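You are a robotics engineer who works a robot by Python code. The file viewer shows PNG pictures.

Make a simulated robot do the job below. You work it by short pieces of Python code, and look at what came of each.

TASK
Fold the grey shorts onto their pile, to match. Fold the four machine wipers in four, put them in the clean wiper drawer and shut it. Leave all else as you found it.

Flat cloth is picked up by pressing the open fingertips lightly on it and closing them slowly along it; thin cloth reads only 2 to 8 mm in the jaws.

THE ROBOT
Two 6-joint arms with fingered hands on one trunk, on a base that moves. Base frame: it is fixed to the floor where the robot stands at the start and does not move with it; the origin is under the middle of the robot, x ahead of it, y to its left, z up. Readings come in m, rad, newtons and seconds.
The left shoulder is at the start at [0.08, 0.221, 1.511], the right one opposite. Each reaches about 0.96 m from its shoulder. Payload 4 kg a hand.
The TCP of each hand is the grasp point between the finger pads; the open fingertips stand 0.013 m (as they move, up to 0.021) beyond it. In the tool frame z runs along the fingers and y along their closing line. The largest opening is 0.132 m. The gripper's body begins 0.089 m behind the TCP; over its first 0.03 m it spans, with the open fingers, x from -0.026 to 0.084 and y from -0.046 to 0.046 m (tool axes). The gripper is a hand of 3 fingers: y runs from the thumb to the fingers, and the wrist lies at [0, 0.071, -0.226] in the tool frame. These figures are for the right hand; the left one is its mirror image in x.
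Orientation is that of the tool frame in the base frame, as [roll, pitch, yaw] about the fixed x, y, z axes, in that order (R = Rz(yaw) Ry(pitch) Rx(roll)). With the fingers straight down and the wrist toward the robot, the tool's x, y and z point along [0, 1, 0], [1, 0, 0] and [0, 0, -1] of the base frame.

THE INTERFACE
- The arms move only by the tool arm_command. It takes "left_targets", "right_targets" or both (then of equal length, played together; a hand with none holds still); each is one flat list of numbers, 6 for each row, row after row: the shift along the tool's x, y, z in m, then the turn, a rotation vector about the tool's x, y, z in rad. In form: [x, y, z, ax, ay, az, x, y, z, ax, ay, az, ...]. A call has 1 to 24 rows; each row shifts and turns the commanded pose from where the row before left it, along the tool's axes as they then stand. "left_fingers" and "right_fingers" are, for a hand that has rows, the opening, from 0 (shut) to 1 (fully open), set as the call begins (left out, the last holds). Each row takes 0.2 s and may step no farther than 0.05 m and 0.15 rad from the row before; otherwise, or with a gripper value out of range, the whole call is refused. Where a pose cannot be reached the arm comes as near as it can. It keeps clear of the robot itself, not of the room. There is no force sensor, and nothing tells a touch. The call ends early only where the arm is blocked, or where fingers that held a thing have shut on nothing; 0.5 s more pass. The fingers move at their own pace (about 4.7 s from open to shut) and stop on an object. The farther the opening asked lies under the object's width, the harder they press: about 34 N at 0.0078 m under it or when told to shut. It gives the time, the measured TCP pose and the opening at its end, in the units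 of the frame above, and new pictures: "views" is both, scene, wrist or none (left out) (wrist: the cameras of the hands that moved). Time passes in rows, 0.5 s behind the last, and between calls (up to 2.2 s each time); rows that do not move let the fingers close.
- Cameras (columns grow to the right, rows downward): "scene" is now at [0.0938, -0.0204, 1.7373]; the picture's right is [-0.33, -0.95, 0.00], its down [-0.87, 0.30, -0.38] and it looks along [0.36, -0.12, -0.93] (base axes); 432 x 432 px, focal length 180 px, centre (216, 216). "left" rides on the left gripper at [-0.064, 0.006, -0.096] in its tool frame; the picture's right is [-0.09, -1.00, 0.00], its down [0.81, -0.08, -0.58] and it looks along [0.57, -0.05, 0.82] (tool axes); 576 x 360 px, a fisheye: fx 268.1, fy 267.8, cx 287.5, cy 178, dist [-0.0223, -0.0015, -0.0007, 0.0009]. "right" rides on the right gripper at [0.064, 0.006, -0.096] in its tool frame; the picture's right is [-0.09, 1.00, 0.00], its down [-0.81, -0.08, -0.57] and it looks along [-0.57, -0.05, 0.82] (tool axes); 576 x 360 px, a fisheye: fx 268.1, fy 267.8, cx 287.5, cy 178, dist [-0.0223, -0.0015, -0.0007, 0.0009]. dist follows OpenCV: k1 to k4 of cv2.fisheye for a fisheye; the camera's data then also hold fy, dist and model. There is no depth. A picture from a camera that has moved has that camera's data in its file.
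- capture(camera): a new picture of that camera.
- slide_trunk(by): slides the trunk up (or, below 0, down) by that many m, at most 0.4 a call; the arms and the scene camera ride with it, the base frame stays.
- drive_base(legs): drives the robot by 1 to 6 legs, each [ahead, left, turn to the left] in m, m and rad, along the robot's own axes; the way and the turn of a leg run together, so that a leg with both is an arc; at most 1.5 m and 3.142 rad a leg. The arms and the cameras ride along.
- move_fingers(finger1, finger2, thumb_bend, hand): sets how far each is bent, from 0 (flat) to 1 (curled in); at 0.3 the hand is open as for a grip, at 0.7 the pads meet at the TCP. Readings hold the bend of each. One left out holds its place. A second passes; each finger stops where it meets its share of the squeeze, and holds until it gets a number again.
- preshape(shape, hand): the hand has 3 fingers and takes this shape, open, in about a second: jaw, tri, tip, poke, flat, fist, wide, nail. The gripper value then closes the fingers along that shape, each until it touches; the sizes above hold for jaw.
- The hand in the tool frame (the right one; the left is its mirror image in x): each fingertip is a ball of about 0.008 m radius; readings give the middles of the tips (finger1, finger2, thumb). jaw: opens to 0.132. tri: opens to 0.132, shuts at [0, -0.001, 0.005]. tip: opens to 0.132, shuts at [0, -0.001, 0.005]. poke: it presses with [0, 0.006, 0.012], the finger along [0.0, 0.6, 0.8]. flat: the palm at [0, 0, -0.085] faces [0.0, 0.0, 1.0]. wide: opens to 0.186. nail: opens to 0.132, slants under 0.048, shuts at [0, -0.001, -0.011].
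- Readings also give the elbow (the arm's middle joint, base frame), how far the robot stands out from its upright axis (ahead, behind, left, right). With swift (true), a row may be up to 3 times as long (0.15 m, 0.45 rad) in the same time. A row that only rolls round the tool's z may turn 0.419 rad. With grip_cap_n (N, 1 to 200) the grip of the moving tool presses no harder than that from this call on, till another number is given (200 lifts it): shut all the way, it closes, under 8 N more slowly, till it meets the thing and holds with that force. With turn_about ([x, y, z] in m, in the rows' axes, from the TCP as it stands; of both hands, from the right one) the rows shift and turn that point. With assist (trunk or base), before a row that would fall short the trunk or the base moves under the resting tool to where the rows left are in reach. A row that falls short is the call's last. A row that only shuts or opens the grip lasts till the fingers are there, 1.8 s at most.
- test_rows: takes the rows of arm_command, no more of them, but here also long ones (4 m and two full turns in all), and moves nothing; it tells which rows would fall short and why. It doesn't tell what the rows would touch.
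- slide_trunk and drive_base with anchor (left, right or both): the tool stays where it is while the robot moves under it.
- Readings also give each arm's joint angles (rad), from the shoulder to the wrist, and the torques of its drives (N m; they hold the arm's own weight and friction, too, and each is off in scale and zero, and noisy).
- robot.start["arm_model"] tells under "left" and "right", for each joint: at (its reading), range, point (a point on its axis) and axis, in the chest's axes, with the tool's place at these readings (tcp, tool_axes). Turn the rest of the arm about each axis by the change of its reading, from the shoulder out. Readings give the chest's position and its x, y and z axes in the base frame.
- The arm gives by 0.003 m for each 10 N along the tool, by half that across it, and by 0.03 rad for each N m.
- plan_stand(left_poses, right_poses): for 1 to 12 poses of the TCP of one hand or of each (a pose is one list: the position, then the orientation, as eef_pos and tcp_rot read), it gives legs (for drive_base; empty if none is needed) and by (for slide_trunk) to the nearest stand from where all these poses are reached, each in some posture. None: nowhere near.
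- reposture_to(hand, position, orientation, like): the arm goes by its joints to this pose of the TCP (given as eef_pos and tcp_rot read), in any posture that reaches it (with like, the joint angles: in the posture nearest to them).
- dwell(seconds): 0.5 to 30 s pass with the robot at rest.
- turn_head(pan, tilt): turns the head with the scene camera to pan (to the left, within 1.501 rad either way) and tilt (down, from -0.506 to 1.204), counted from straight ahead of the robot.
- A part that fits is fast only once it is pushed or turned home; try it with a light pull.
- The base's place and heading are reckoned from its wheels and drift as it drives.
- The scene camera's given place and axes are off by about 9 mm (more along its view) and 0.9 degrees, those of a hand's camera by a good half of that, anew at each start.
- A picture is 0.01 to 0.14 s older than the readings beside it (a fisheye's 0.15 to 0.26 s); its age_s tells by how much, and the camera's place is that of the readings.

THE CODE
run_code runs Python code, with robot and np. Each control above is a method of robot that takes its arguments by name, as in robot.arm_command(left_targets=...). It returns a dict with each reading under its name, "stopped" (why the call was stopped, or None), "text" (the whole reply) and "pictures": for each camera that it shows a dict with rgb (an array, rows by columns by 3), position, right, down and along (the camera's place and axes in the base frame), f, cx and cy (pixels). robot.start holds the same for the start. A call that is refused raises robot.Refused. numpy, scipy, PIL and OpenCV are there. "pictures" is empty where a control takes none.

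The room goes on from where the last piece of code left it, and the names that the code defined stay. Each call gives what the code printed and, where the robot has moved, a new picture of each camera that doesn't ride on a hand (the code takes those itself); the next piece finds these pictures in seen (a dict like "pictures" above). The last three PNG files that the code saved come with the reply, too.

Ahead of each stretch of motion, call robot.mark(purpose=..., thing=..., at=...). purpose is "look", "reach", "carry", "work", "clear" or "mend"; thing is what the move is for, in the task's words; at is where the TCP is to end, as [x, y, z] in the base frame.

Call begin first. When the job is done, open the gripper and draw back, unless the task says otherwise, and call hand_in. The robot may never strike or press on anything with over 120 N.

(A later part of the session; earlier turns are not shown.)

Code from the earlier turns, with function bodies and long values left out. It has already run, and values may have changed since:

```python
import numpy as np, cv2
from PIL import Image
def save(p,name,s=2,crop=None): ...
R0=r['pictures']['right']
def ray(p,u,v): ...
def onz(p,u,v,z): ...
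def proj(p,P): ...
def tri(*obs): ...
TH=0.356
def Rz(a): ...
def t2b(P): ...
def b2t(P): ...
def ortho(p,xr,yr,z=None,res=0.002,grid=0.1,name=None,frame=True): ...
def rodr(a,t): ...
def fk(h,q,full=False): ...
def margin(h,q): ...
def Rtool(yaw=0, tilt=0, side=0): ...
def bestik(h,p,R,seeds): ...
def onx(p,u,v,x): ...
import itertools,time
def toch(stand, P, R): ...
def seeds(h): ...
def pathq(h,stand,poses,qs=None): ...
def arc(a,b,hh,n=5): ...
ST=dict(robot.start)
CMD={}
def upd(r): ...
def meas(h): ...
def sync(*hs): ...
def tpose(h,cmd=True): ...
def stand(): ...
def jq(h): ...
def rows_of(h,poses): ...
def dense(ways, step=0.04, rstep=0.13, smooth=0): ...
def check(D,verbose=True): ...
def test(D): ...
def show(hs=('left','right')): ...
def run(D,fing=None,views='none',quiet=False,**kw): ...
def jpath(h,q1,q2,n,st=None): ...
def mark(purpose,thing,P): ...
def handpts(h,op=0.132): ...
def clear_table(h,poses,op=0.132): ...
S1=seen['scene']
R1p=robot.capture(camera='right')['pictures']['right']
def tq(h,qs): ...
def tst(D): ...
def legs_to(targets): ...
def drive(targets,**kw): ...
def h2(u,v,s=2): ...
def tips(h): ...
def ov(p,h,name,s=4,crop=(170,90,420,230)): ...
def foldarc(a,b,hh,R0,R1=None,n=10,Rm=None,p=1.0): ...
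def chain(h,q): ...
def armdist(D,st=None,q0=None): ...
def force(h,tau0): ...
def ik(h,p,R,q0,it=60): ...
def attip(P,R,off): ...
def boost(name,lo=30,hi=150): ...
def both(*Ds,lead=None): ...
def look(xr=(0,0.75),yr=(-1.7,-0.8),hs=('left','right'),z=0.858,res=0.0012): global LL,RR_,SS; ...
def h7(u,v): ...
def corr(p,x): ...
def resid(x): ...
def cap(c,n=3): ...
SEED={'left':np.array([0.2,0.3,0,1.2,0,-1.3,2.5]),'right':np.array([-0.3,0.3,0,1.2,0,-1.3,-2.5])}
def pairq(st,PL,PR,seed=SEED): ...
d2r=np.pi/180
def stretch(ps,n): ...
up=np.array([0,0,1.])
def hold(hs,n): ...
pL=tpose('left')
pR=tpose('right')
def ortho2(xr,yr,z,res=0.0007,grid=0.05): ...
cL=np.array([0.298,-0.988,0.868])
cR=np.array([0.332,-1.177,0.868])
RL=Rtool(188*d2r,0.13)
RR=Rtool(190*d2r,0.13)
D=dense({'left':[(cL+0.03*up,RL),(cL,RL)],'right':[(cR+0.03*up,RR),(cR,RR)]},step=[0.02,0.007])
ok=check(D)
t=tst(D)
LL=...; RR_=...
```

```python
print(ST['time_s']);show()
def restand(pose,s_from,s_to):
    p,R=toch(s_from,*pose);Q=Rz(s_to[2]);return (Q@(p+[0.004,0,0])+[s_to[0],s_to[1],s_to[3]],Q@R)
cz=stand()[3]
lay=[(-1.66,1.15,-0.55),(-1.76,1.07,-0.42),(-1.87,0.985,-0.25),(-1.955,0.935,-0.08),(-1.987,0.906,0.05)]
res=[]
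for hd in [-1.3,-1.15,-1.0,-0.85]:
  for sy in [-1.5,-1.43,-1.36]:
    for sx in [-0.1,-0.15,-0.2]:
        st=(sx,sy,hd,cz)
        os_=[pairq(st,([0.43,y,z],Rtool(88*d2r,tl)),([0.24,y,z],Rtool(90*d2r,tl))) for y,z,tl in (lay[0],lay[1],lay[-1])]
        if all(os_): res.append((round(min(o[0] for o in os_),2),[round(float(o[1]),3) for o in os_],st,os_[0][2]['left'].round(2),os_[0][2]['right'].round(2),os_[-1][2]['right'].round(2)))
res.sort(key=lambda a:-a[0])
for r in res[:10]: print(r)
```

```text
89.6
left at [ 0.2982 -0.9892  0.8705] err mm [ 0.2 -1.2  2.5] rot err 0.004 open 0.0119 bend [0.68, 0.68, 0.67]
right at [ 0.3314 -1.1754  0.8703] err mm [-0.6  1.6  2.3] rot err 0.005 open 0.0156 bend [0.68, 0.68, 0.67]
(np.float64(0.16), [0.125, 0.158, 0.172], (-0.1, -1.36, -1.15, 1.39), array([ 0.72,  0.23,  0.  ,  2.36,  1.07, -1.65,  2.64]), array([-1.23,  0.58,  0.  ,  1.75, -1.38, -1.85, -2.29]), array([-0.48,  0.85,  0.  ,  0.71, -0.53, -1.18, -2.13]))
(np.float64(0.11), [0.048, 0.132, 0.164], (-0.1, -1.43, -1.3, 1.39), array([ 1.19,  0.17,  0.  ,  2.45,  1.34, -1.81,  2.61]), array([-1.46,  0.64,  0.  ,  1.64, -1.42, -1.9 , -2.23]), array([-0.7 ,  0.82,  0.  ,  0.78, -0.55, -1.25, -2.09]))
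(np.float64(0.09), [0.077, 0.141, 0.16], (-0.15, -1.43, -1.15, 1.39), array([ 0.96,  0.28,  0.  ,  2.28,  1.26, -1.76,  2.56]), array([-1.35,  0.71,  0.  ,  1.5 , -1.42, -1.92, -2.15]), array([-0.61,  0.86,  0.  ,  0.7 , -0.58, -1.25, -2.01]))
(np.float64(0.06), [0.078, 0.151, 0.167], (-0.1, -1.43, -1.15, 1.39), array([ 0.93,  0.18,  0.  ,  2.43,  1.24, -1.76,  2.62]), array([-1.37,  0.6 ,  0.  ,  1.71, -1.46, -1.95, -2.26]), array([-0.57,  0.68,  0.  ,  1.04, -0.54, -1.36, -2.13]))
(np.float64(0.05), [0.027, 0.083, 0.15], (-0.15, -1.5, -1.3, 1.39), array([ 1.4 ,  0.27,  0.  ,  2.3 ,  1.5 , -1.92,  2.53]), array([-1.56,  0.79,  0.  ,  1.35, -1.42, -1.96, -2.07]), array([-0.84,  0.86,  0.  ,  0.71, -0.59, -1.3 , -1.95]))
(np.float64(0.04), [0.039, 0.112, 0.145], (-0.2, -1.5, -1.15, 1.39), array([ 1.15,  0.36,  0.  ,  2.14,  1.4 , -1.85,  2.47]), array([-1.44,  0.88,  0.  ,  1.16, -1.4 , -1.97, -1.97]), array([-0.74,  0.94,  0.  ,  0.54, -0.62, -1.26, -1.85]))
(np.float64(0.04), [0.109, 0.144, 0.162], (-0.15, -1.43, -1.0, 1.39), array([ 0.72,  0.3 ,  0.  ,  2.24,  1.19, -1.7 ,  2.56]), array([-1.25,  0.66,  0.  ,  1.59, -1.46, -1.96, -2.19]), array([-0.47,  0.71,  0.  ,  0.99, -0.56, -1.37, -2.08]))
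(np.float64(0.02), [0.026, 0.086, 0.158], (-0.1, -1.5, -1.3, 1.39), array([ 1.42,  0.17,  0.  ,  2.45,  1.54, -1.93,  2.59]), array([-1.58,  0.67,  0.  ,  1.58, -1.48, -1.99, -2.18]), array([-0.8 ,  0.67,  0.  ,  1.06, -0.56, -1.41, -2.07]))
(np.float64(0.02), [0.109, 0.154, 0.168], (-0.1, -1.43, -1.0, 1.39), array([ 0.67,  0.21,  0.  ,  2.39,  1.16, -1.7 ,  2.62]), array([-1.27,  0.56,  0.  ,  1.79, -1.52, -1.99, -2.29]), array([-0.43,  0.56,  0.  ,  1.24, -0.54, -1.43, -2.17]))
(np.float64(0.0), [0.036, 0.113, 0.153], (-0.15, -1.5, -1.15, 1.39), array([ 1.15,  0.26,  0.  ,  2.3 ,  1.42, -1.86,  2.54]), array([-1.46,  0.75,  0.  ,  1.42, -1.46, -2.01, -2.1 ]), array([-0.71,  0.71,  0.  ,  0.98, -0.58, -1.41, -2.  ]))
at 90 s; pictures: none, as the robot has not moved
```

```python
SC=(-0.11,-1.32,-1.2,cz)
lay=[(-1.68,1.14,-0.55),(-1.77,1.065,-0.45),(-1.87,0.99,-0.35),(-1.955,0.942,-0.28),(-1.987,0.914,-0.2)]
for y,z,tl in lay:
    o=pairq(SC,([0.43,y,z],Rtool(88*d2r,tl)),([0.24,y,z],Rtool(90*d2r,tl)));print(o and (round(o[0],2),round(o[1],3),o[2]['left'].round(2),o[2]['right'].round(2)))
y,z,tl=lay[0]
hL=restand(([0.43,y,z],Rtool(88*d2r,tl)),SC,stand());hR=restand(([0.24,y,z],Rtool(90*d2r,tl)),SC,stand());print(hL[0],hR[0])
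wl=[(cL+[-0.005,0,0.04],Rtool(188*d2r,0.05)),(cL+[-0.04,0,0.14],Rtool(187*d2r,-0.25)),(cL+[-0.08,0.01,0.245],Rtool(186*d2r,-0.5)),hL]
wr=[(cR+[-0.005,0,0.04],Rtool(190*d2r,0.05)),(cR+[-0.04,0,0.14],Rtool(189*d2r,-0.25)),(cR+[-0.08,0.01,0.245],Rtool(188*d2r,-0.5)),hR]
D=dense({'left':wl,'right':wr},step=0.025,smooth=1)
ok=check(D);t=tst(D);print(t,armdist(D).min())
if ok and t.startswith('every'):
    mark('carry','grey shorts',hL[0])
    r=run(D)
    LL=cap('left',1);RR_=cap('right',1);save(LL,'l.png');save(RR_,'r.png');SS=cap('scene');save(SS,'s.png',5,(100,110,300,290))
```

```text
(np.float64(0.27), np.float64(0.154), array([ 0.66,  0.26,  0.  ,  2.26,  0.98, -1.56,  2.61]), array([-1.15,  0.6 ,  0.  ,  1.68, -1.29, -1.74, -2.26]))
(np.float64(0.41), np.float64(0.158), array([ 0.44,  0.29,  0.  ,  1.99,  0.77, -1.38,  2.53]), array([-0.95,  0.56,  0.  ,  1.56, -1.08, -1.59, -2.16]))
(np.float64(0.53), np.float64(0.161), array([ 0.28,  0.43,  0.  ,  1.59,  0.63, -1.17,  2.47]), array([-0.75,  0.61,  0.  ,  1.28, -0.92, -1.37, -2.08]))
(np.float64(0.58), np.float64(0.167), array([ 0.18,  0.64,  0.  ,  1.12,  0.59, -0.96,  2.42]), array([-0.61,  0.77,  0.  ,  0.88, -0.86, -1.15, -2.  ]))
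(np.float64(0.47), np.float64(0.17), array([ 0.14,  0.8 ,  0.  ,  0.77,  0.57, -0.84,  2.38]), array([-0.55,  0.94,  0.  ,  0.51, -0.84, -0.99, -1.91]))
[ 0.1273 -0.9321  1.14  ] [ 0.1338 -1.1219  1.14  ]
left 16 rows, min margin 0.221 at 0, max dq 0.12 end q [ 0.66  0.26  0.    2.26  0.98 -1.56  2.61]
right 16 rows, min margin 0.265 at 15, max dq 0.10 end q [-1.15  0.6   0.    1.68 -1.29 -1.74 -2.26]
every row is in reach 0.15413929937198853
left at [ 0.1269 -0.933   1.1398] err mm [-0.4 -1.  -0.2] rot err 0.003 open 0.0116 bend [0.68, 0.69, 0.68]
right at [ 0.1342 -1.1228  1.1399] err mm [ 0.4 -0.8 -0.1] rot err 0.002 open 0.0153 bend [0.68, 0.69, 0.67]
at 98 s; pictures: scene, l.png, r.png, s.png
```

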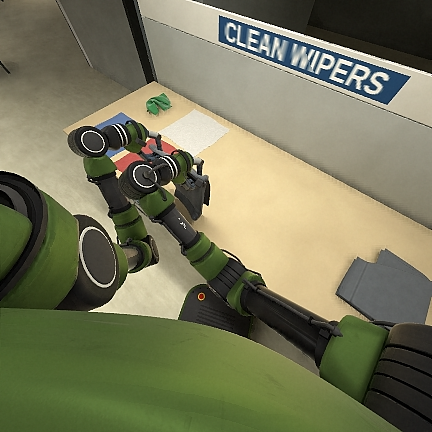

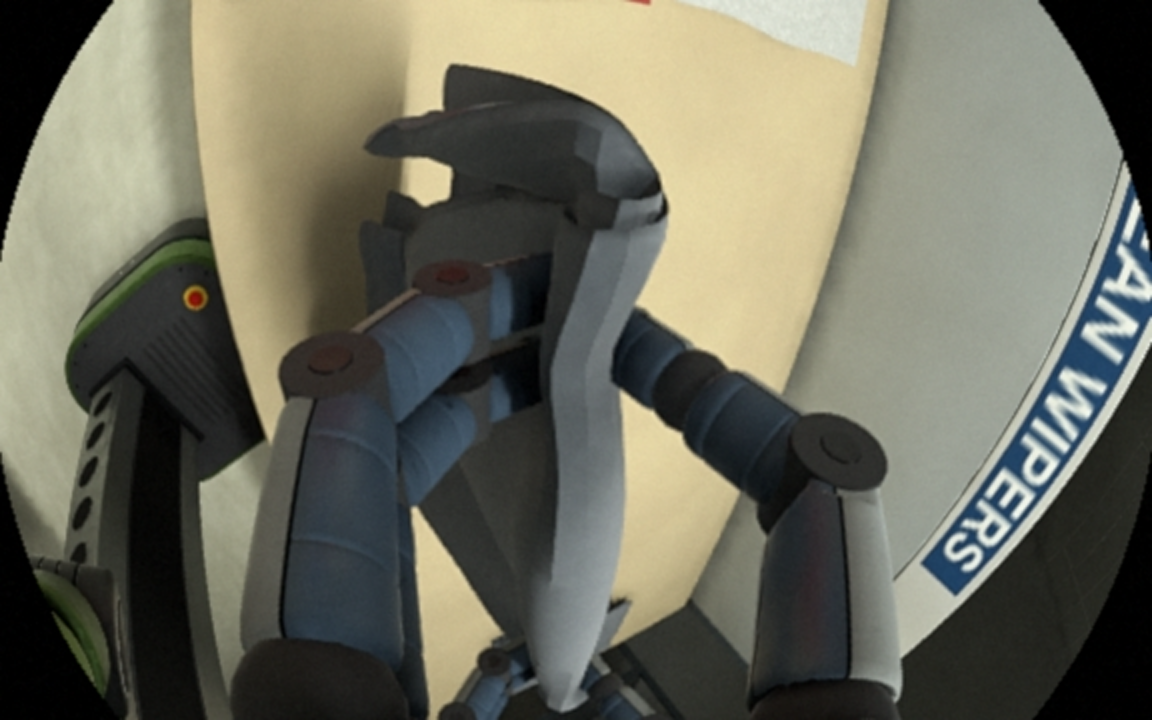

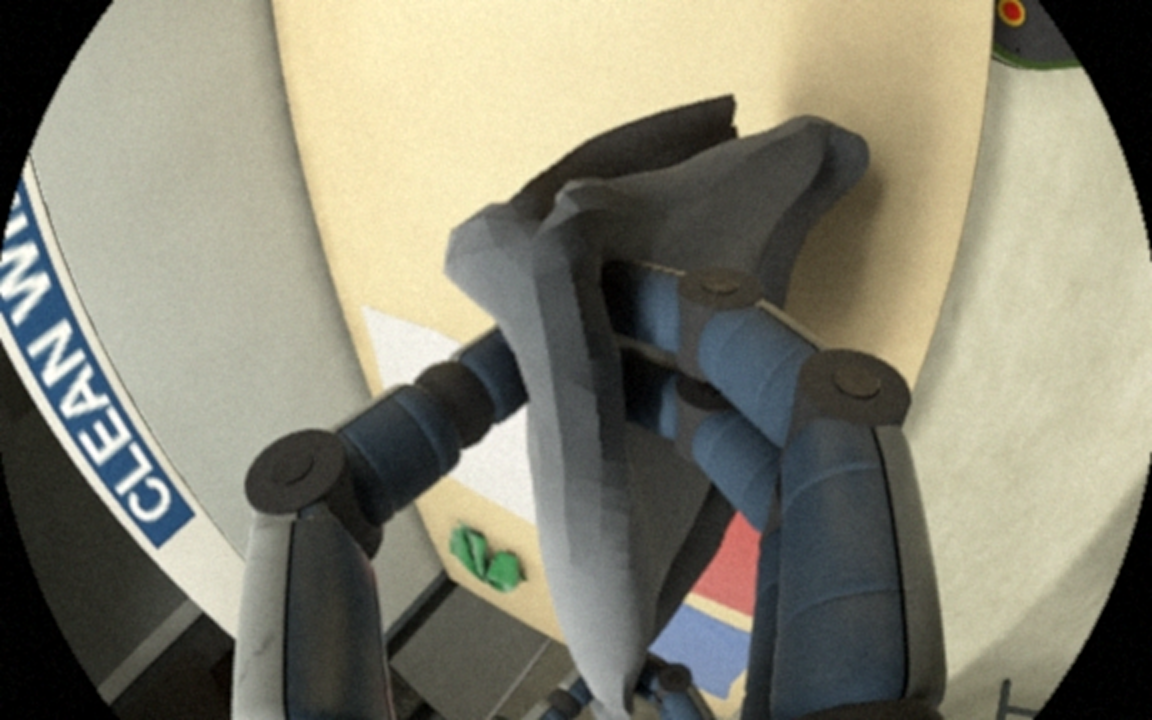

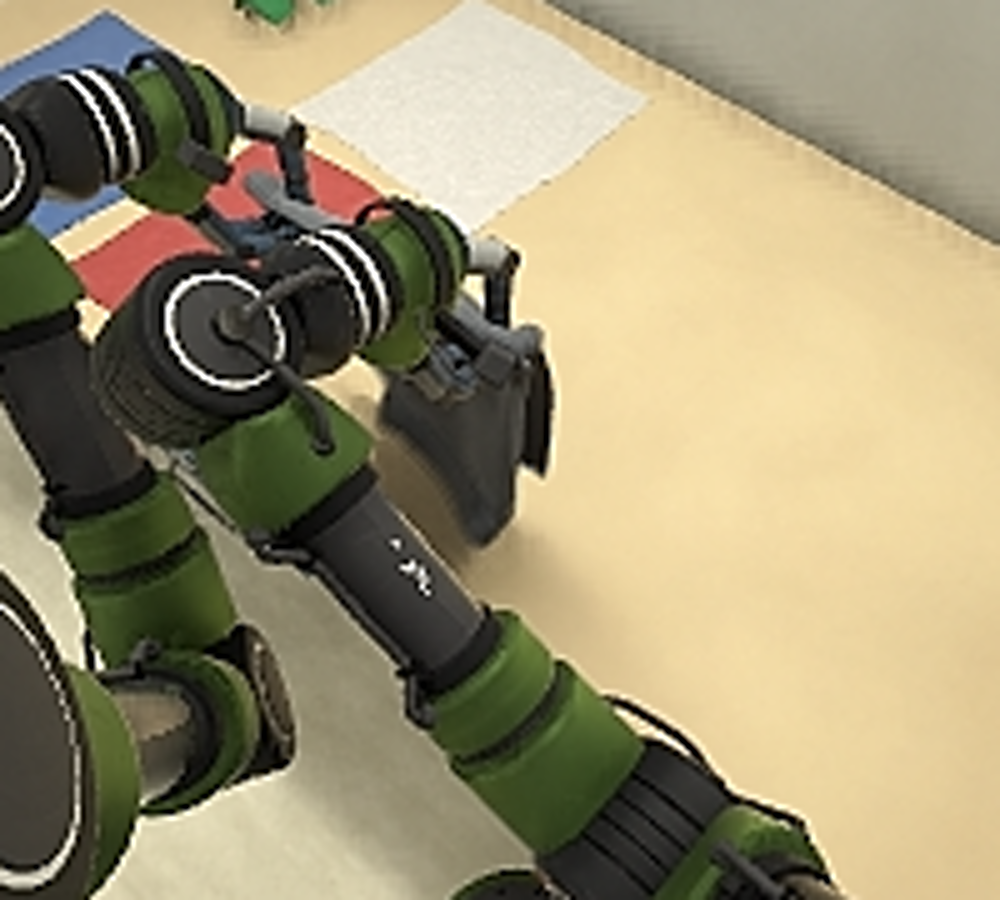

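```python
SC=(-0.14,-1.335,-1.2,cz)
mark('carry','grey shorts',[0.40,-1.695,1.14])
r=drive([SC[:3]]);show()
SS=cap('scene',4);LL=cap('left',2);RR_=cap('right',2);save(LL,'l.png');save(RR_,'r.png')
ortho(SS,(-0.05,0.65),(-2.2,-1.5),res=0.0009,name='op.png',z=0.882,grid=0.05)
```

```text
stopped None stand [-0.141 -1.334 -1.229  1.39 ]
left at [ 0.3846 -1.7098  1.1397] err mm [0. 0. 0.] rot err 0.000 open 0.0116 bend [0.68, 0.68, 0.68]
right at [ 0.1953 -1.7049  1.1399] err mm [0. 0. 0.] rot err 0.000 open 0.0153 bend [0.68, 0.69, 0.67]
at 104 s; pictures: scene, l.png, r.png, op.png
```

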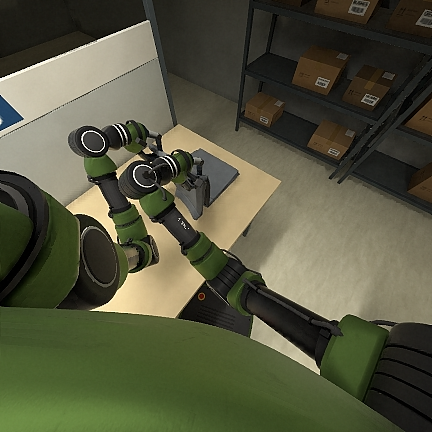

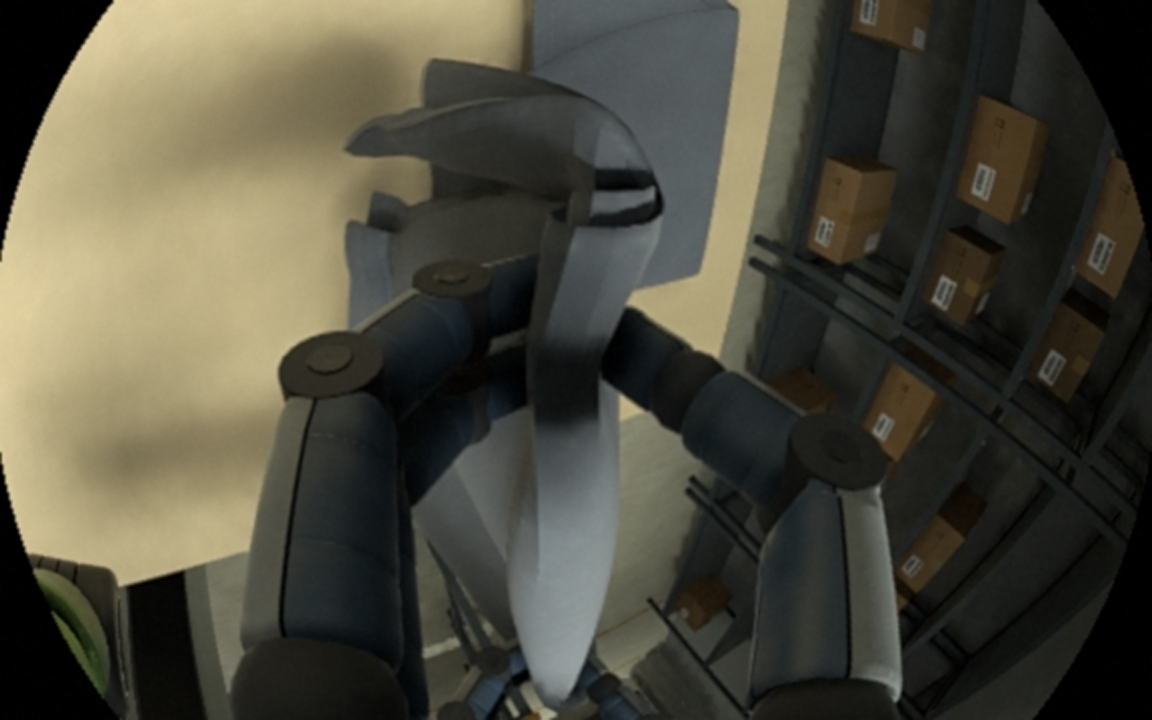

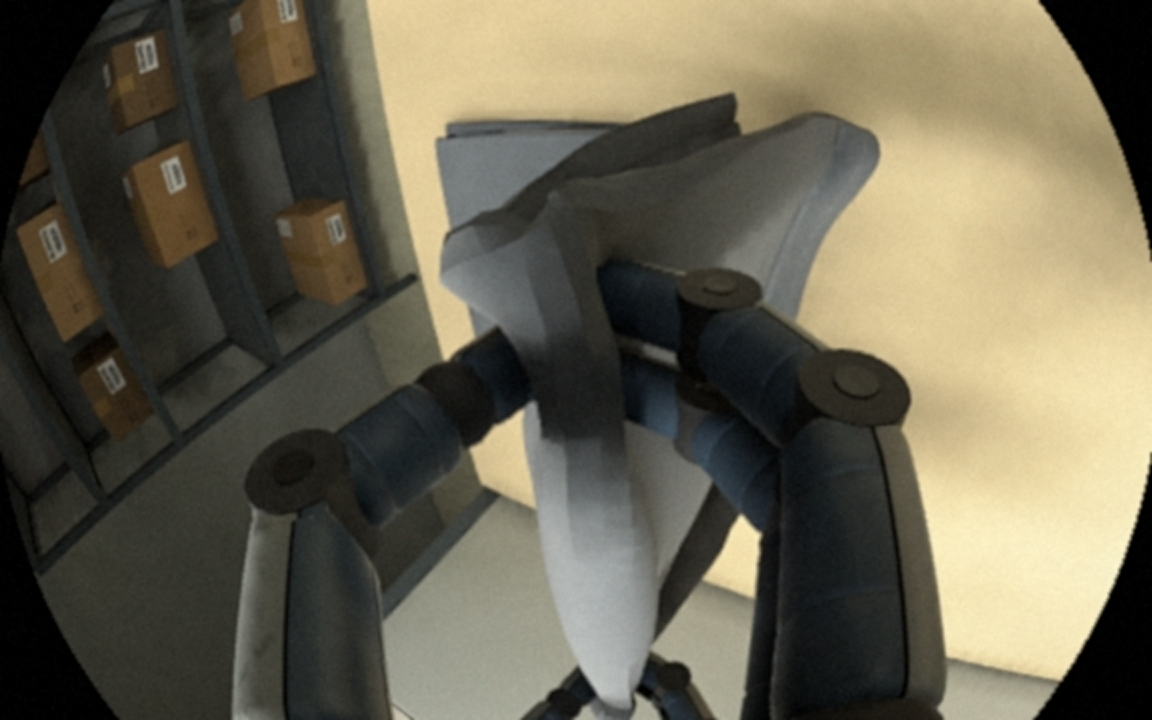

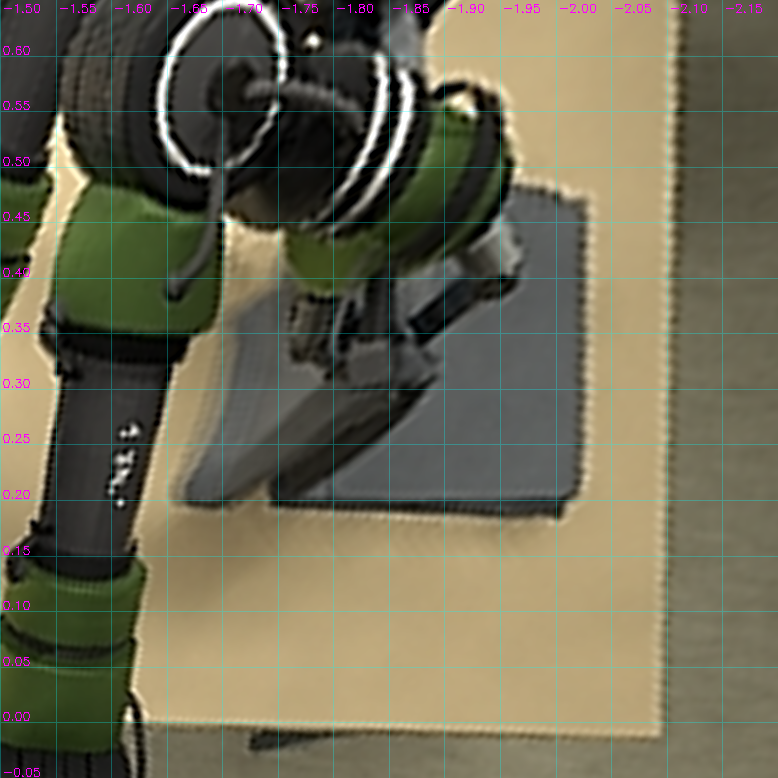

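```python
print(b2t(tri((LL,*h2(700,274)),(RR_,*h2(438,139)))[0]),b2t(onz(RR_,*h2(438,139),0.883)),b2t(onz(LL,*h2(737,10),0.883)))
lay=[(-1.73,1.145,-0.52),(-1.80,1.075,-0.45),(-1.88,1.0,-0.35),(-1.955,0.945,-0.28),(-1.988,0.916,-0.22)]
wl=[([0.423,y-0.005,z],Rtool(88*d2r,tl)) for y,z,tl in lay];wr=[([0.233,y,z],Rtool(89*d2r,tl)) for y,z,tl in lay]
D=dense({'left':wl,'right':wr},step=0.02,smooth=1)
ok=check(D);t=tst(D);print(t,armdist(D).min())
if ok and t.startswith('every'):
    mark('carry','grey shorts',wl[-1][0])
    r=run(D)
    look(xr=(0.05,0.65),yr=(-2.15,-1.55),z=0.89,res=0.0008)
```

```text
[ 0.2069 -2.0173  0.8826] [ 0.206  -2.0099  0.883 ] [ 0.4721 -2.025   0.883 ]
left 20 rows, min margin 0.353 at 0, max dq 0.16 end q [ 0.21  0.78  0.    0.81  0.62 -0.87  2.32]
right 20 rows, min margin -0.008 at 19, max dq 0.24 end q [-0.62  1.09  0.    0.2  -0.96 -0.93 -1.7 ]
right hand would fall short: row 20 (row 20: the arm is stretched; short by 0.01 m and 0.017 rad; the last pose is in reach with the trunk moved by -0.05 m; with assist t 0.15197961863389606
at 107 s; pictures: scene
```

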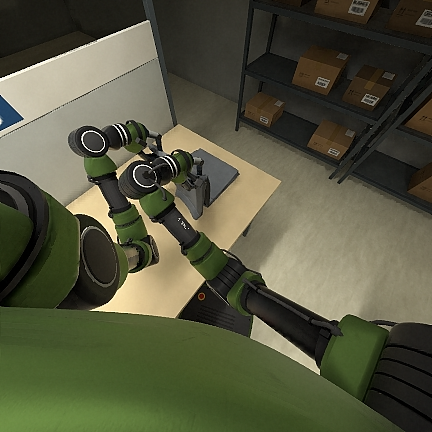

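```python
lay=[(-1.73,1.145,-0.52,0),(-1.80,1.075,-0.45,-0.04),(-1.88,1.0,-0.38,-0.1),(-1.955,0.945,-0.32,-0.16),(-1.987,0.918,-0.28,-0.2)]
wl=[([0.423,y-0.006,z],Rtool(88*d2r,tl,0)) for y,z,tl,s in lay];wr=[([0.233,y,z],Rtool(89*d2r,tl,s)) for y,z,tl,s in lay]
D=dense({'left':wl,'right':wr},step=0.02,smooth=1)
ok=check(D);t=tst(D);print(t,armdist(D).min())
if ok and t.startswith('every'):
    mark('carry','grey shorts',wl[-1][0])
    r=run(D)
    look(xr=(0.05,0.65),yr=(-2.15,-1.55),z=0.89,res=0.0008)
```

```text
left 20 rows, min margin 0.353 at 0, max dq 0.14 end q [ 0.22  0.74  0.    0.87  0.67 -0.85  2.29]
right 20 rows, min margin 0.283 at 0, max dq 0.10 end q [-0.6   0.79  0.    0.76 -0.83 -0.92 -1.83]
every row is in reach 0.1581121063148597
left at [ 0.4235 -1.9924  0.9178] err mm [ 0.5  0.6 -0.2] rot err 0.004 open 0.0116 bend [0.68, 0.68, 0.68]
right at [ 0.2341 -1.9866  0.9184] err mm [1.1 0.4 0.4] rot err 0.005 open 0.0153 bend [0.68, 0.68, 0.67]
at 113 s; pictures: scene, l.png, r.png, o.png
```

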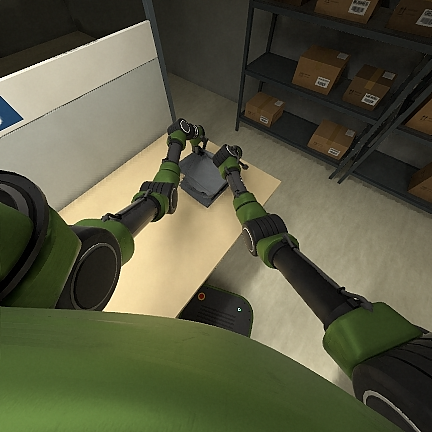

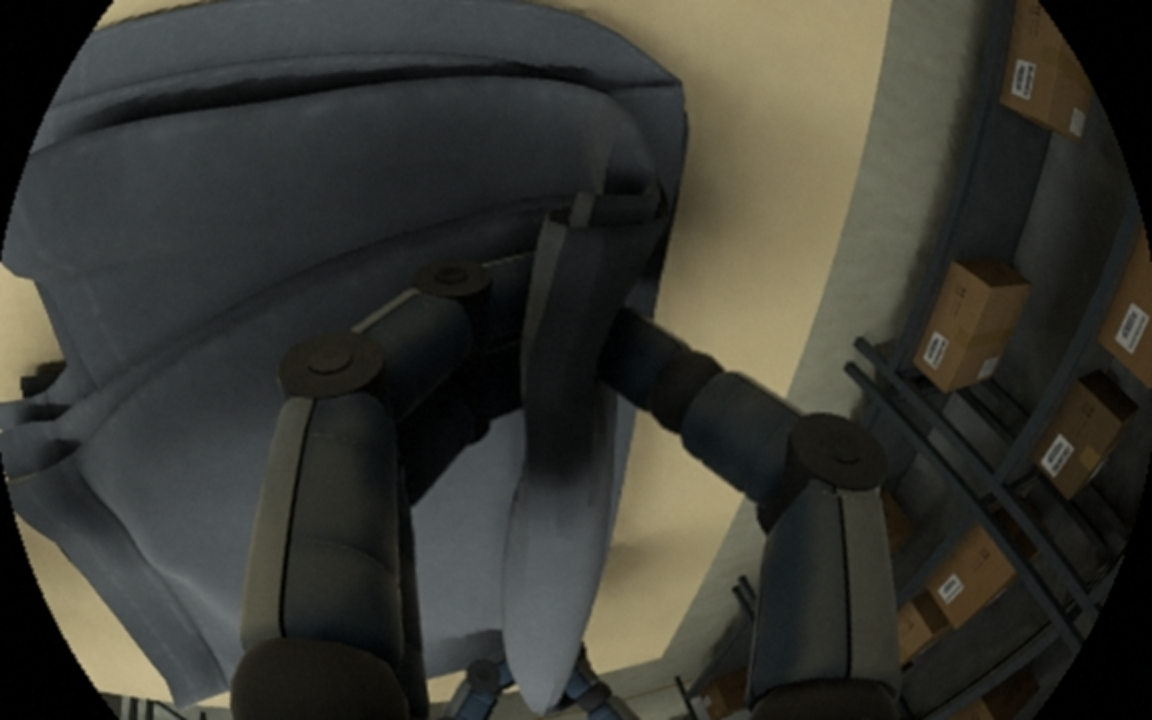

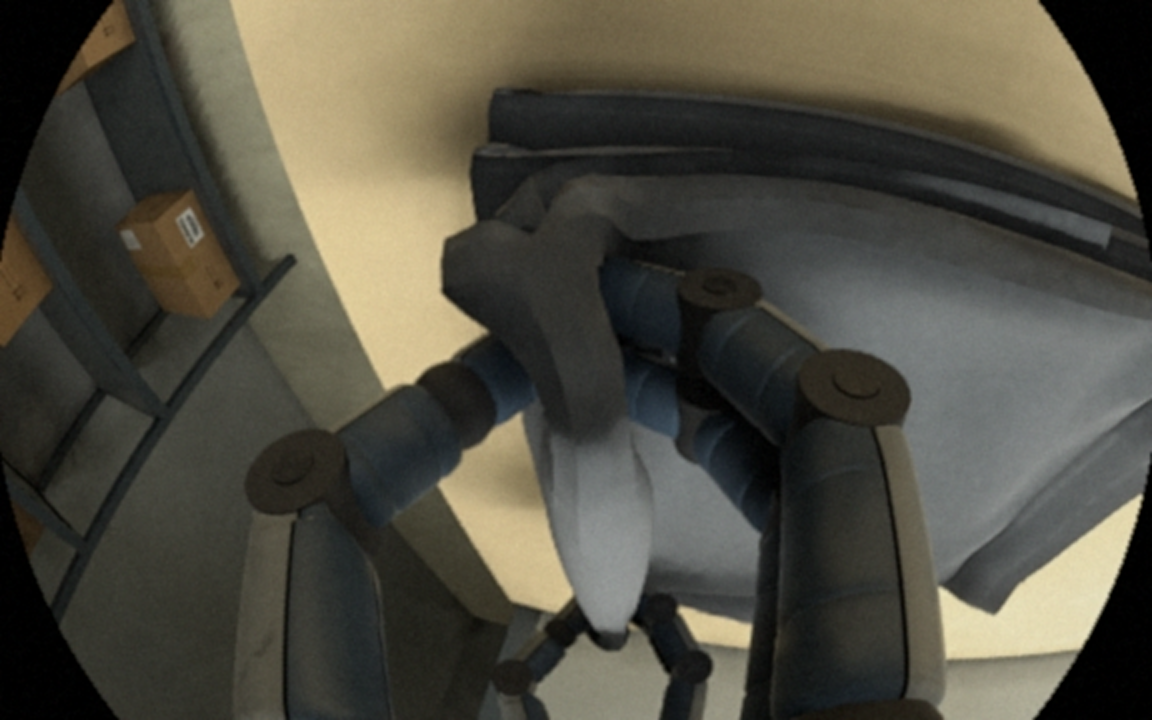

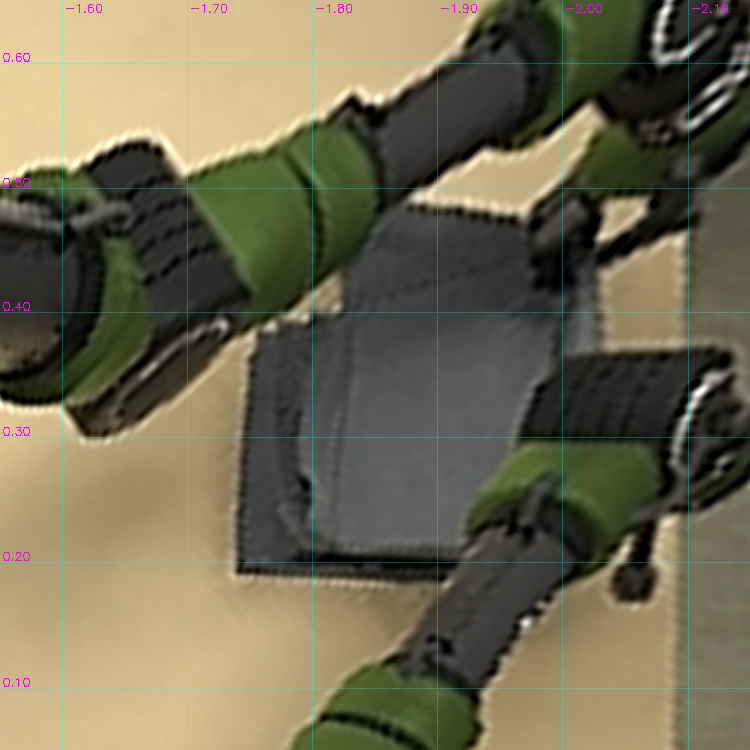

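```python
sync()
pL=tpose('left');pR=tpose('right')
mark('clear','grey shorts',pL[0]+[0,0.03,0.1])
RL=Rtool(88*d2r,-0.2,0);RR=Rtool(89*d2r,-0.2,-0.2)
D1=dense({'left':[(pL[0]+[0,0.004,-0.002],RL)],'right':[(pR[0]+[0,0.004,-0.002],RR)]},step=0.001)
D1={h:v+[v[-1]]*2 for h,v in D1.items()}
sv=dict(CMD)
for h in D1: CMD[h]=(t2b(D1[h][-1][0]),Rz(TH)@D1[h][-1][1])
D2=dense({'left':[(pL[0]+[0,0.004,0.05],RL),(pL[0]+[0.03,0.06,0.12],Rtool(88*d2r,-0.3,0))],'right':[(pR[0]+[0,0.004,0.05],RR),(pR[0]+[-0.03,0.06,0.12],Rtool(89*d2r,-0.3,-0.2))]},step=[0.015,0.035])
CMD.update(sv)
D={h:D1[h]+D2[h] for h in D1}
ok=check(D);t=tst(D);print(t)
if ok and t.startswith('every'):
    r=run(D,fing={'left':0.042,'right':0.042})
    look(xr=(0.05,0.65),yr=(-2.15,-1.55),z=0.89,res=0.0008)
```

```text
left 14 rows, min margin 0.535 at 13, max dq 0.15 end q [ 0.33  0.67  0.    1.34  0.62 -1.21  2.47]
right 14 rows, min margin 0.691 at 4, max dq 0.20 end q [-0.66  0.63  0.    1.4  -0.72 -1.3  -2.15]
every row is in reach
left at [ 0.4528 -1.9324  1.0377] err mm [-0.7  0.1 -0.1] rot err 0.007 open 0.0422 bend [0.57, 0.57, 0.57]
right at [ 0.2041 -1.9261  1.0387] err mm [0.  0.5 0.3] rot err 0.004 open 0.0415 bend [0.57, 0.57, 0.57]
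at 117 s; pictures: scene, l.png, r.png, o.png
```

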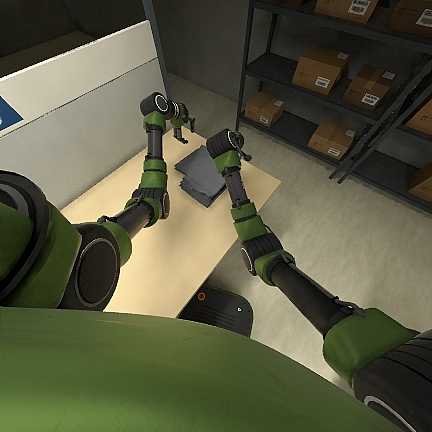

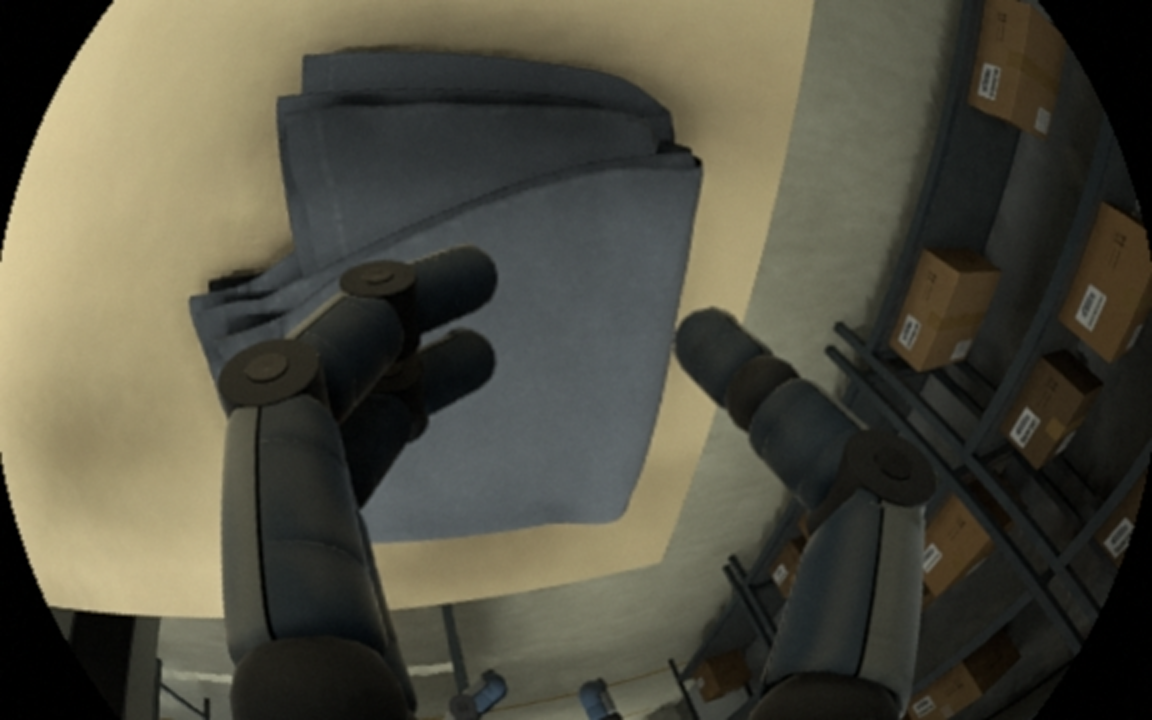

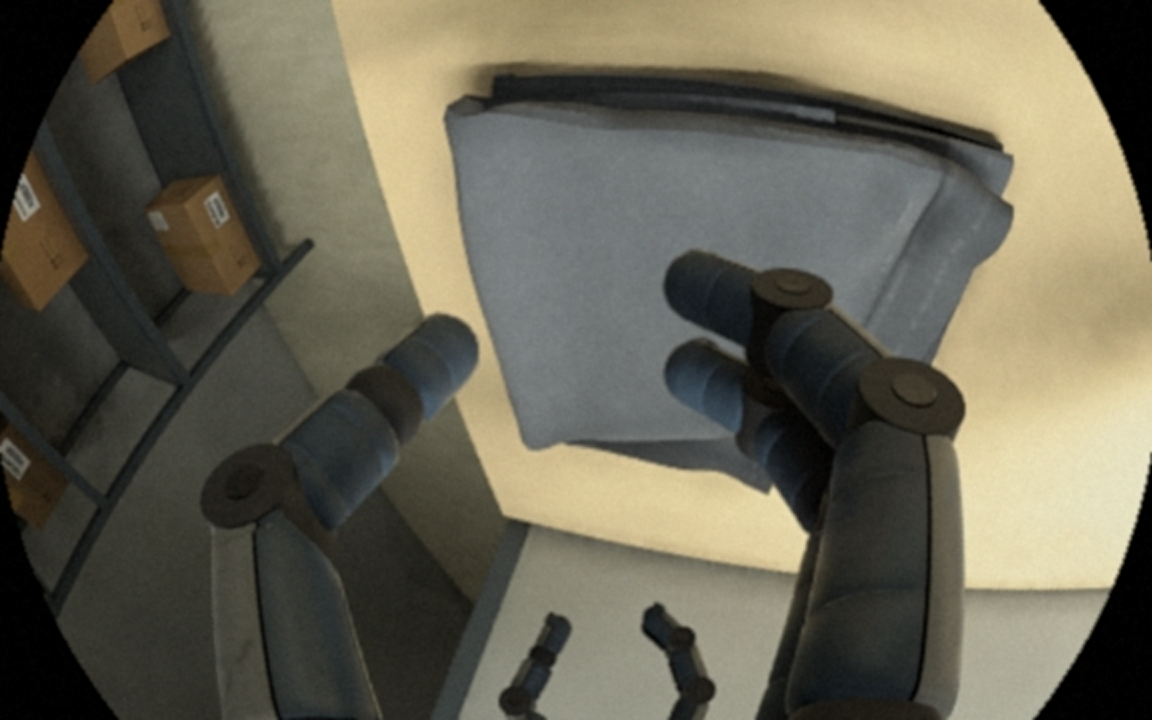

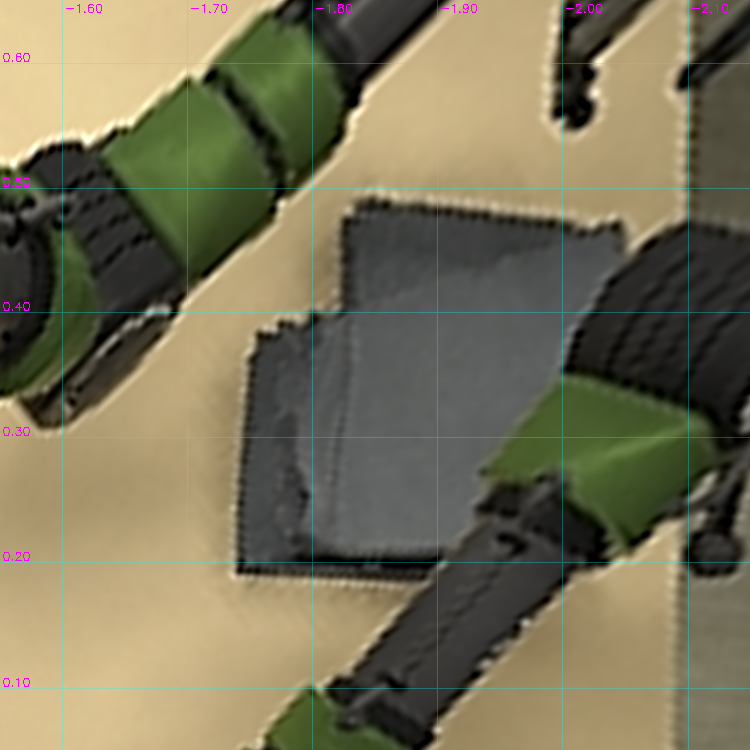

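```python
def seqq(st,seq):
    sd=SEED;mg=9;dd=9;Q=[]
    for PL,PR in seq:
        o=pairq(st,PL,PR,sd)
        if o is None: return None
        sd=o[2];mg=min(mg,o[0]);dd=min(dd,o[1]);Q.append(o[2])
    return mg,dd,Q
def elbow_ok(Q):
    # distance of the elbows from the column (chest frame)
    d=9
    for q in Q:
        for h in q:
            e=fk(h,q[h],True)[2][2];d=min(d,np.hypot(max(e[0]+0.085,0),max(abs(e[1])-0.125,0)))
    return d
def seq_b(x0,x1,yL,yR,y1=180,y2=180):
    z=0.866;ym=(yL+yR)/2;xm=(x0+x1)/2
    s=[(([x0+0.03,yL-0.015,z],Rtool(y1*d2r)),([x1-0.03,yL-0.015,z],Rtool(y2*d2r))),
       (([x0+0.03,ym,z+0.1],Rtool(y1*d2r,0,-0.2)),([x1-0.03,ym,z+0.1],Rtool(y2*d2r,0,-0.2))),
       (([x0+0.03,yR+0.03,z+0.03],Rtool(y1*d2r,0,-0.45)),([x1-0.03,yR+0.03,z+0.03],Rtool(y2*d2r,0,-0.4))),
       (([x1-0.03,ym-0.025,z],Rtool(178*d2r,0,0.03)),([x1-0.03,yR+0.022,z],Rtool(185*d2r,0,-0.03))),
       (([xm,ym-0.025,z+0.1],Rtool(178*d2r,-0.2,0.05)),([xm,yR+0.022,z+0.1],Rtool(185*d2r,-0.2,-0.05))),
       (([x0+0.02,ym-0.025,z+0.02],Rtool(178*d2r,-0.4,0.08)),([x0+0.02,yR+0.022,z+0.02],Rtool(185*d2r,-0.4,-0.08)))]
    return s
print(Rtool(np.pi,0,-0.4)[:,2])
t0=time.time();res=[]
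for hd in [0.3,0.5,0.7,0.9]:
  for sy in [-1.2,-1.12,-1.04,-0.96]:
    for sx in [-0.14,-0.2,-0.26,-0.32]:
      for cz_ in [1.39,1.47]:
        st=(sx,sy,hd,cz_);o=seqq(st,seq_b(0.05,0.365,-0.52,-0.84))
        if o: res.append((round(float(o[0]),2),round(float(o[1]),3),round(float(elbow_ok(o[2])),3),st,min(q['right'][3] for q in o[2]).round(2)))
res.sort(key=lambda a:-a[0])
for r in res[:14]: print(r)
print(time.time()-t0)
```

```text
[ 0.      0.3894 -0.9211]
1.979884386062622
at 117 s; pictures: none, as the robot has not moved
```

```python
def pairq(st,PL,PR,seed=SEED):
    q={};
    for h,ps in(('left',PL),('right',PR)):
        q[h],e=ik(h,*toch(st,*ps),seed[h],80)
        if e>1.5e-3: return None
    a,b=chain('left',q['left']),chain('right',q['right'])
    return min(margin(h,q[h]) for h in q),np.linalg.norm(a[:,None]-b[None],axis=2).min(),q
sq=seq_b(0.05,0.365,-0.52,-0.84,160,190)
for st in [(-0.2,-1.04,0.7,1.39),(-0.14,-1.04,0.7,1.39),(-0.2,-0.96,0.9,1.39),(-0.2,-1.12,0.9,1.39)]:
    print(st)
    for PL,PR in sq:
        out=[]
        for h,ps in(('left',PL),('right',PR)):
            q,e=ik(h,*toch(st,*ps),SEED[h],100);out+=[q.round(2),round(e,3)]
        print('  ',*out)
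```

```text
(-0.2, -1.04, 0.7, 1.39)
   [ 0.11  0.14  0.    1.74  0.63 -1.56  2.08] 0.0 [-0.47  1.1   0.    0.2  -0.74 -0.92 -1.77] 0.056
   [-0.29 -0.08  0.    2.29  0.34 -1.56  2.42] 0.0 [-0.3   0.4   0.    1.66 -0.38 -1.44 -2.31] 0.0
   [-0.92 -0.28  0.    2.2  -0.27 -1.15  2.86] 0.0 [-0.03  0.    0.    1.94 -0.09 -1.16 -2.44] 0.0
   [-0.48  0.51  0.    1.2   0.22 -1.04  2.85] 0.0 [-0.2   0.11  0.    1.77 -0.48 -1.37 -2.35] 0.0
   [-0.37  0.13  0.    2.    0.34 -1.29  2.84] 0.0 [-0.59 -0.04  0.    2.19 -0.8  -1.65 -2.21] 0.0
   [-0.09 -0.37  0.    2.16  0.78 -0.98  2.35] 0.0 [-1.14 -0.16  0.    1.99 -1.13 -1.79 -1.67] 0.0
(-0.14, -1.04, 0.7, 1.39)
   [ 0.22  0.03  0.    1.86  0.66 -1.64  2.01] 0.0 [-0.55  0.86  0.    0.58 -0.66 -1.16 -1.88] 0.0
   [-0.19 -0.23  0.    2.43  0.4  -1.58  2.35] 0.0 [-0.41  0.32  0.    1.77 -0.44 -1.51 -2.24] 0.0
   [-0.99 -0.45  0.    2.32 -0.33 -1.12  2.94] 0.0 [-0.15 -0.11  0.    2.05 -0.19 -1.18 -2.31] 0.0
   [-0.45  0.33  0.    1.47  0.23 -1.14  2.85] 0.0 [-0.32  0.02  0.    1.87 -0.53 -1.44 -2.25] 0.0
   [-0.31 -0.01  0.    2.17  0.38 -1.33  2.8 ] 0.0 [-0.77 -0.06  0.    2.22 -0.89 -1.77 -2.11] 0.0
   [ 0.08 -0.51  0.    2.25  0.9  -1.07  2.17] 0.0 [-1.31 -0.1   0.    1.93 -1.16 -1.94 -1.6 ] 0.0
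(-0.2, -0.96, 0.9, 1.39)
   [-0.26  0.12  0.    1.77  0.57 -1.47  2.22] 0.0 [-0.21  0.46  0.    1.28 -0.56 -1.32 -2.18] 0.0
   [-0.71 -0.02  0.    2.23  0.2  -1.51  2.59] 0.0 [ 0.03  0.13  0.    2.05 -0.3  -1.51 -2.46] 0.0
   [-1.27 -0.12  0.    2.05 -0.38 -1.21  3.  ] 0.0 [ 0.45 -0.22  0.    2.16  0.12 -1.16 -2.72] 0.0
   [-0.79  0.61  0.    1.02  0.14 -0.95  2.97] 0.0 [ 0.2  -0.15  0.    2.06 -0.37 -1.31 -2.54] 0.0
   [-0.73  0.19  0.    1.91  0.21 -1.23  2.98] 0.0 [-0.32 -0.38  0.    2.5  -0.76 -1.58 -2.22] 0.0
   [-0.59 -0.34  0.    2.14  0.52 -0.81  2.65] 0.0 [-1.18 -0.46  0.    2.22 -1.14 -1.97 -1.51] 0.0
(-0.2, -1.12, 0.9, 1.39)
   [-0.02  0.42  0.    1.34  0.65 -1.51  1.95] 0.0 [-0.31  1.07  0.    0.2  -0.74 -0.94 -1.75] 0.029
   [-0.3   0.13  0.    2.04  0.45 -1.59  2.26] 0.0 [-0.17  0.45  0.    1.57 -0.42 -1.44 -2.24] 0.0
   [-0.76 -0.18  0.    2.1   0.01 -1.12  2.49] 0.0 [ 0.06  0.03  0.    1.9  -0.17 -1.17 -2.33] 0.0
   [-0.54  0.78  0.    0.73  0.36 -0.89  2.62] 0.0 [-0.08  0.16  0.    1.71 -0.52 -1.39 -2.27] 0.0
   [-0.4   0.32  0.    1.73  0.47 -1.28  2.67] 0.0 [-0.47  0.04  0.    2.1  -0.84 -1.7  -2.16] 0.0
   [-0.12 -0.11  0.    1.94  0.87 -1.13  2.25] 0.0 [-0.96 -0.05  0.    1.88 -1.14 -1.81 -1.66] 0.0
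at 117 s; pictures: none, as the robot has not moved
```

```python
t0=time.time();res=[]
for hd in [0.5,0.65,0.8,0.95]:
  for sy in [-1.12,-1.06,-1.0,-0.94]:
    for sx in [-0.17,-0.22,-0.27,-0.32]:
      for cz_ in [1.39,1.45]:
        st=(sx,sy,hd,cz_);o=seqq(st,seq_b(0.05,0.365,-0.52,-0.84,150,190))
        if o: res.append((round(float(o[0]),2),round(float(o[1]),3),round(float(elbow_ok(o[2])),3),st,min(q['right'][3] for q in o[2]).round(2)))
res.sort(key=lambda a:-a[0])
for r in res[:16]: print(r)
print(time.time()-t0)
# cabinet's lower edge from the earlier right-hand picture
for n,a,b in [('h2r corner',(R0,383,142),(R1p,344.5,41.5)),('h3r corner',(R0,351,94),(R1p,303,38.5))]:
    X,e=tri(a,b);print(n,b2t(X),e)
print(onx(R1p,409,50,0.015),onx(R1p,420,34,0.05),onx(R1p,312,39,0.05),onx(R1p,476,63,0.05))
print(onx(S1,165+245/8,200+513/8,0.05),onx(S1,165+200/8,200+437/8,0.05))
```

```text
(0.19, 0.113, 0.18, (-0.22, -1.06, 0.95, 1.39), np.float64(0.71))
(0.13, 0.113, 0.153, (-0.22, -1.0, 0.8, 1.45), np.float64(0.56))
(0.12, 0.113, 0.138, (-0.17, -1.0, 0.8, 1.45), np.float64(0.78))
(0.12, 0.113, 0.154, (-0.17, -1.06, 0.95, 1.45), np.float64(0.56))
(0.11, 0.113, 0.126, (-0.17, -1.06, 0.8, 1.39), np.float64(0.5))
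(0.11, 0.113, 0.148, (-0.22, -1.0, 0.95, 1.39), np.float64(1.11))
(0.08, 0.113, 0.154, (-0.22, -1.0, 0.8, 1.39), np.float64(0.88))
(0.08, 0.113, 0.173, (-0.27, -1.0, 0.8, 1.39), np.float64(0.66))
(0.06, 0.113, 0.114, (-0.17, -1.0, 0.65, 1.39), np.float64(0.75))
(0.06, 0.113, 0.131, (-0.22, -1.0, 0.65, 1.39), np.float64(0.51))
(0.05, 0.113, 0.138, (-0.17, -1.0, 0.8, 1.39), np.float64(1.02))
(0.05, 0.113, 0.155, (-0.17, -1.06, 0.95, 1.39), np.float64(0.87))
(0.04, 0.113, 0.118, (-0.17, -1.0, 0.95, 1.45), np.float64(1.02))
(0.03, 0.113, 0.115, (-0.22, -0.94, 0.95, 1.45), np.float64(1.2))
3.460620164871216
h2r corner [ 0.0317 -0.5345  0.4768] [0.0027320042994175846, 0.002732004299417573]
h3r corner [ 0.0283 -0.5224  0.2587] [0.0006752198507403544, 0.0006752198507402221]
[ 0.015  -0.5086  0.711 ] [ 0.05   -0.5207  0.6945] [ 0.05   -0.5558  0.2173] [ 0.05   -0.5581  0.7613]
[ 0.05   -0.0736  0.1771] [ 0.05   -0.0822  0.5873]
at 117 s; pictures: none, as the robot has not moved
```

```python
sync()
SR=(-0.22,-1.055,0.95,cz)
pre=pairq(SR,([0.075,-0.56,0.975],Rtool(150*d2r,-0.1)),([0.32,-0.575,0.975],Rtool(190*d2r,-0.1)));print(pre)
def jmove(qt,n=8,step=0.046,rstep=0.14):
    return dense({h:jpath(h,jq(h),qt[h],n) for h in qt},smooth=1,step=step,rstep=rstep)
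D=jmove(pre[2]);ok=check(D);t=tst(D);print(t,[clear_table(h,D[h],0.04).min() for h in D],armdist(D).min())
if ok and t.startswith('every'):
    mark('reach','machine wipers',[0.075,-0.56,0.975])
    r=run(D,fing={'left':0.03,'right':0.03})
    if not r.get('bad'):
        r=drive([SR[:3]]);show()
        look(xr=(-0.05,0.8),yr=(-1.1,0.05),z=0.852,res=0.001)
```

```text
(np.float64(0.2524068653972389), np.float64(0.19065697927050165), {'left': array([-0.1643,  0.3814,  0.    ,  1.702 ,  0.7808, -1.7547,  2.1162]), 'right': array([-0.2217,  0.5892,  0.    ,  1.3602, -0.6488, -1.4698, -2.2408])})
left 9 rows, min margin 0.252 at 8, max dq 0.06 end q [-0.16  0.38  0.    1.7   0.78 -1.75  2.12]
right 9 rows, min margin 0.537 at 8, max dq 0.05 end q [-0.22  0.59  0.    1.36 -0.65 -1.47 -2.24]
every row is in reach [np.float64(0.10817126395082555), np.float64(0.10817167278377549)] 0.18558684094310943
left at [ 0.0965 -1.859   0.9754] err mm [ 0.3 -0.1  0.5] rot err 0.009 open 0.0299 bend [0.61, 0.61, 0.6]
right at [-0.0575 -2.0515  0.9751] err mm [-1.4 -0.1  0.2] rot err 0.004 open 0.0296 bend [0.61, 0.61, 0.61]
stopped None stand [-0.222 -1.052  0.983  1.39 ]
left at [ 0.0543 -0.5481  0.9756] err mm [0. 0. 0.] rot err 0.000 open 0.0299 bend [0.61, 0.61, 0.6]
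right at [ 0.3005 -0.5558  0.9749] err mm [0. 0. 0.] rot err 0.000 open 0.0296 bend [0.61, 0.61, 0.61]
at 126 s; pictures: scene, l.png, r.png, o.png
```

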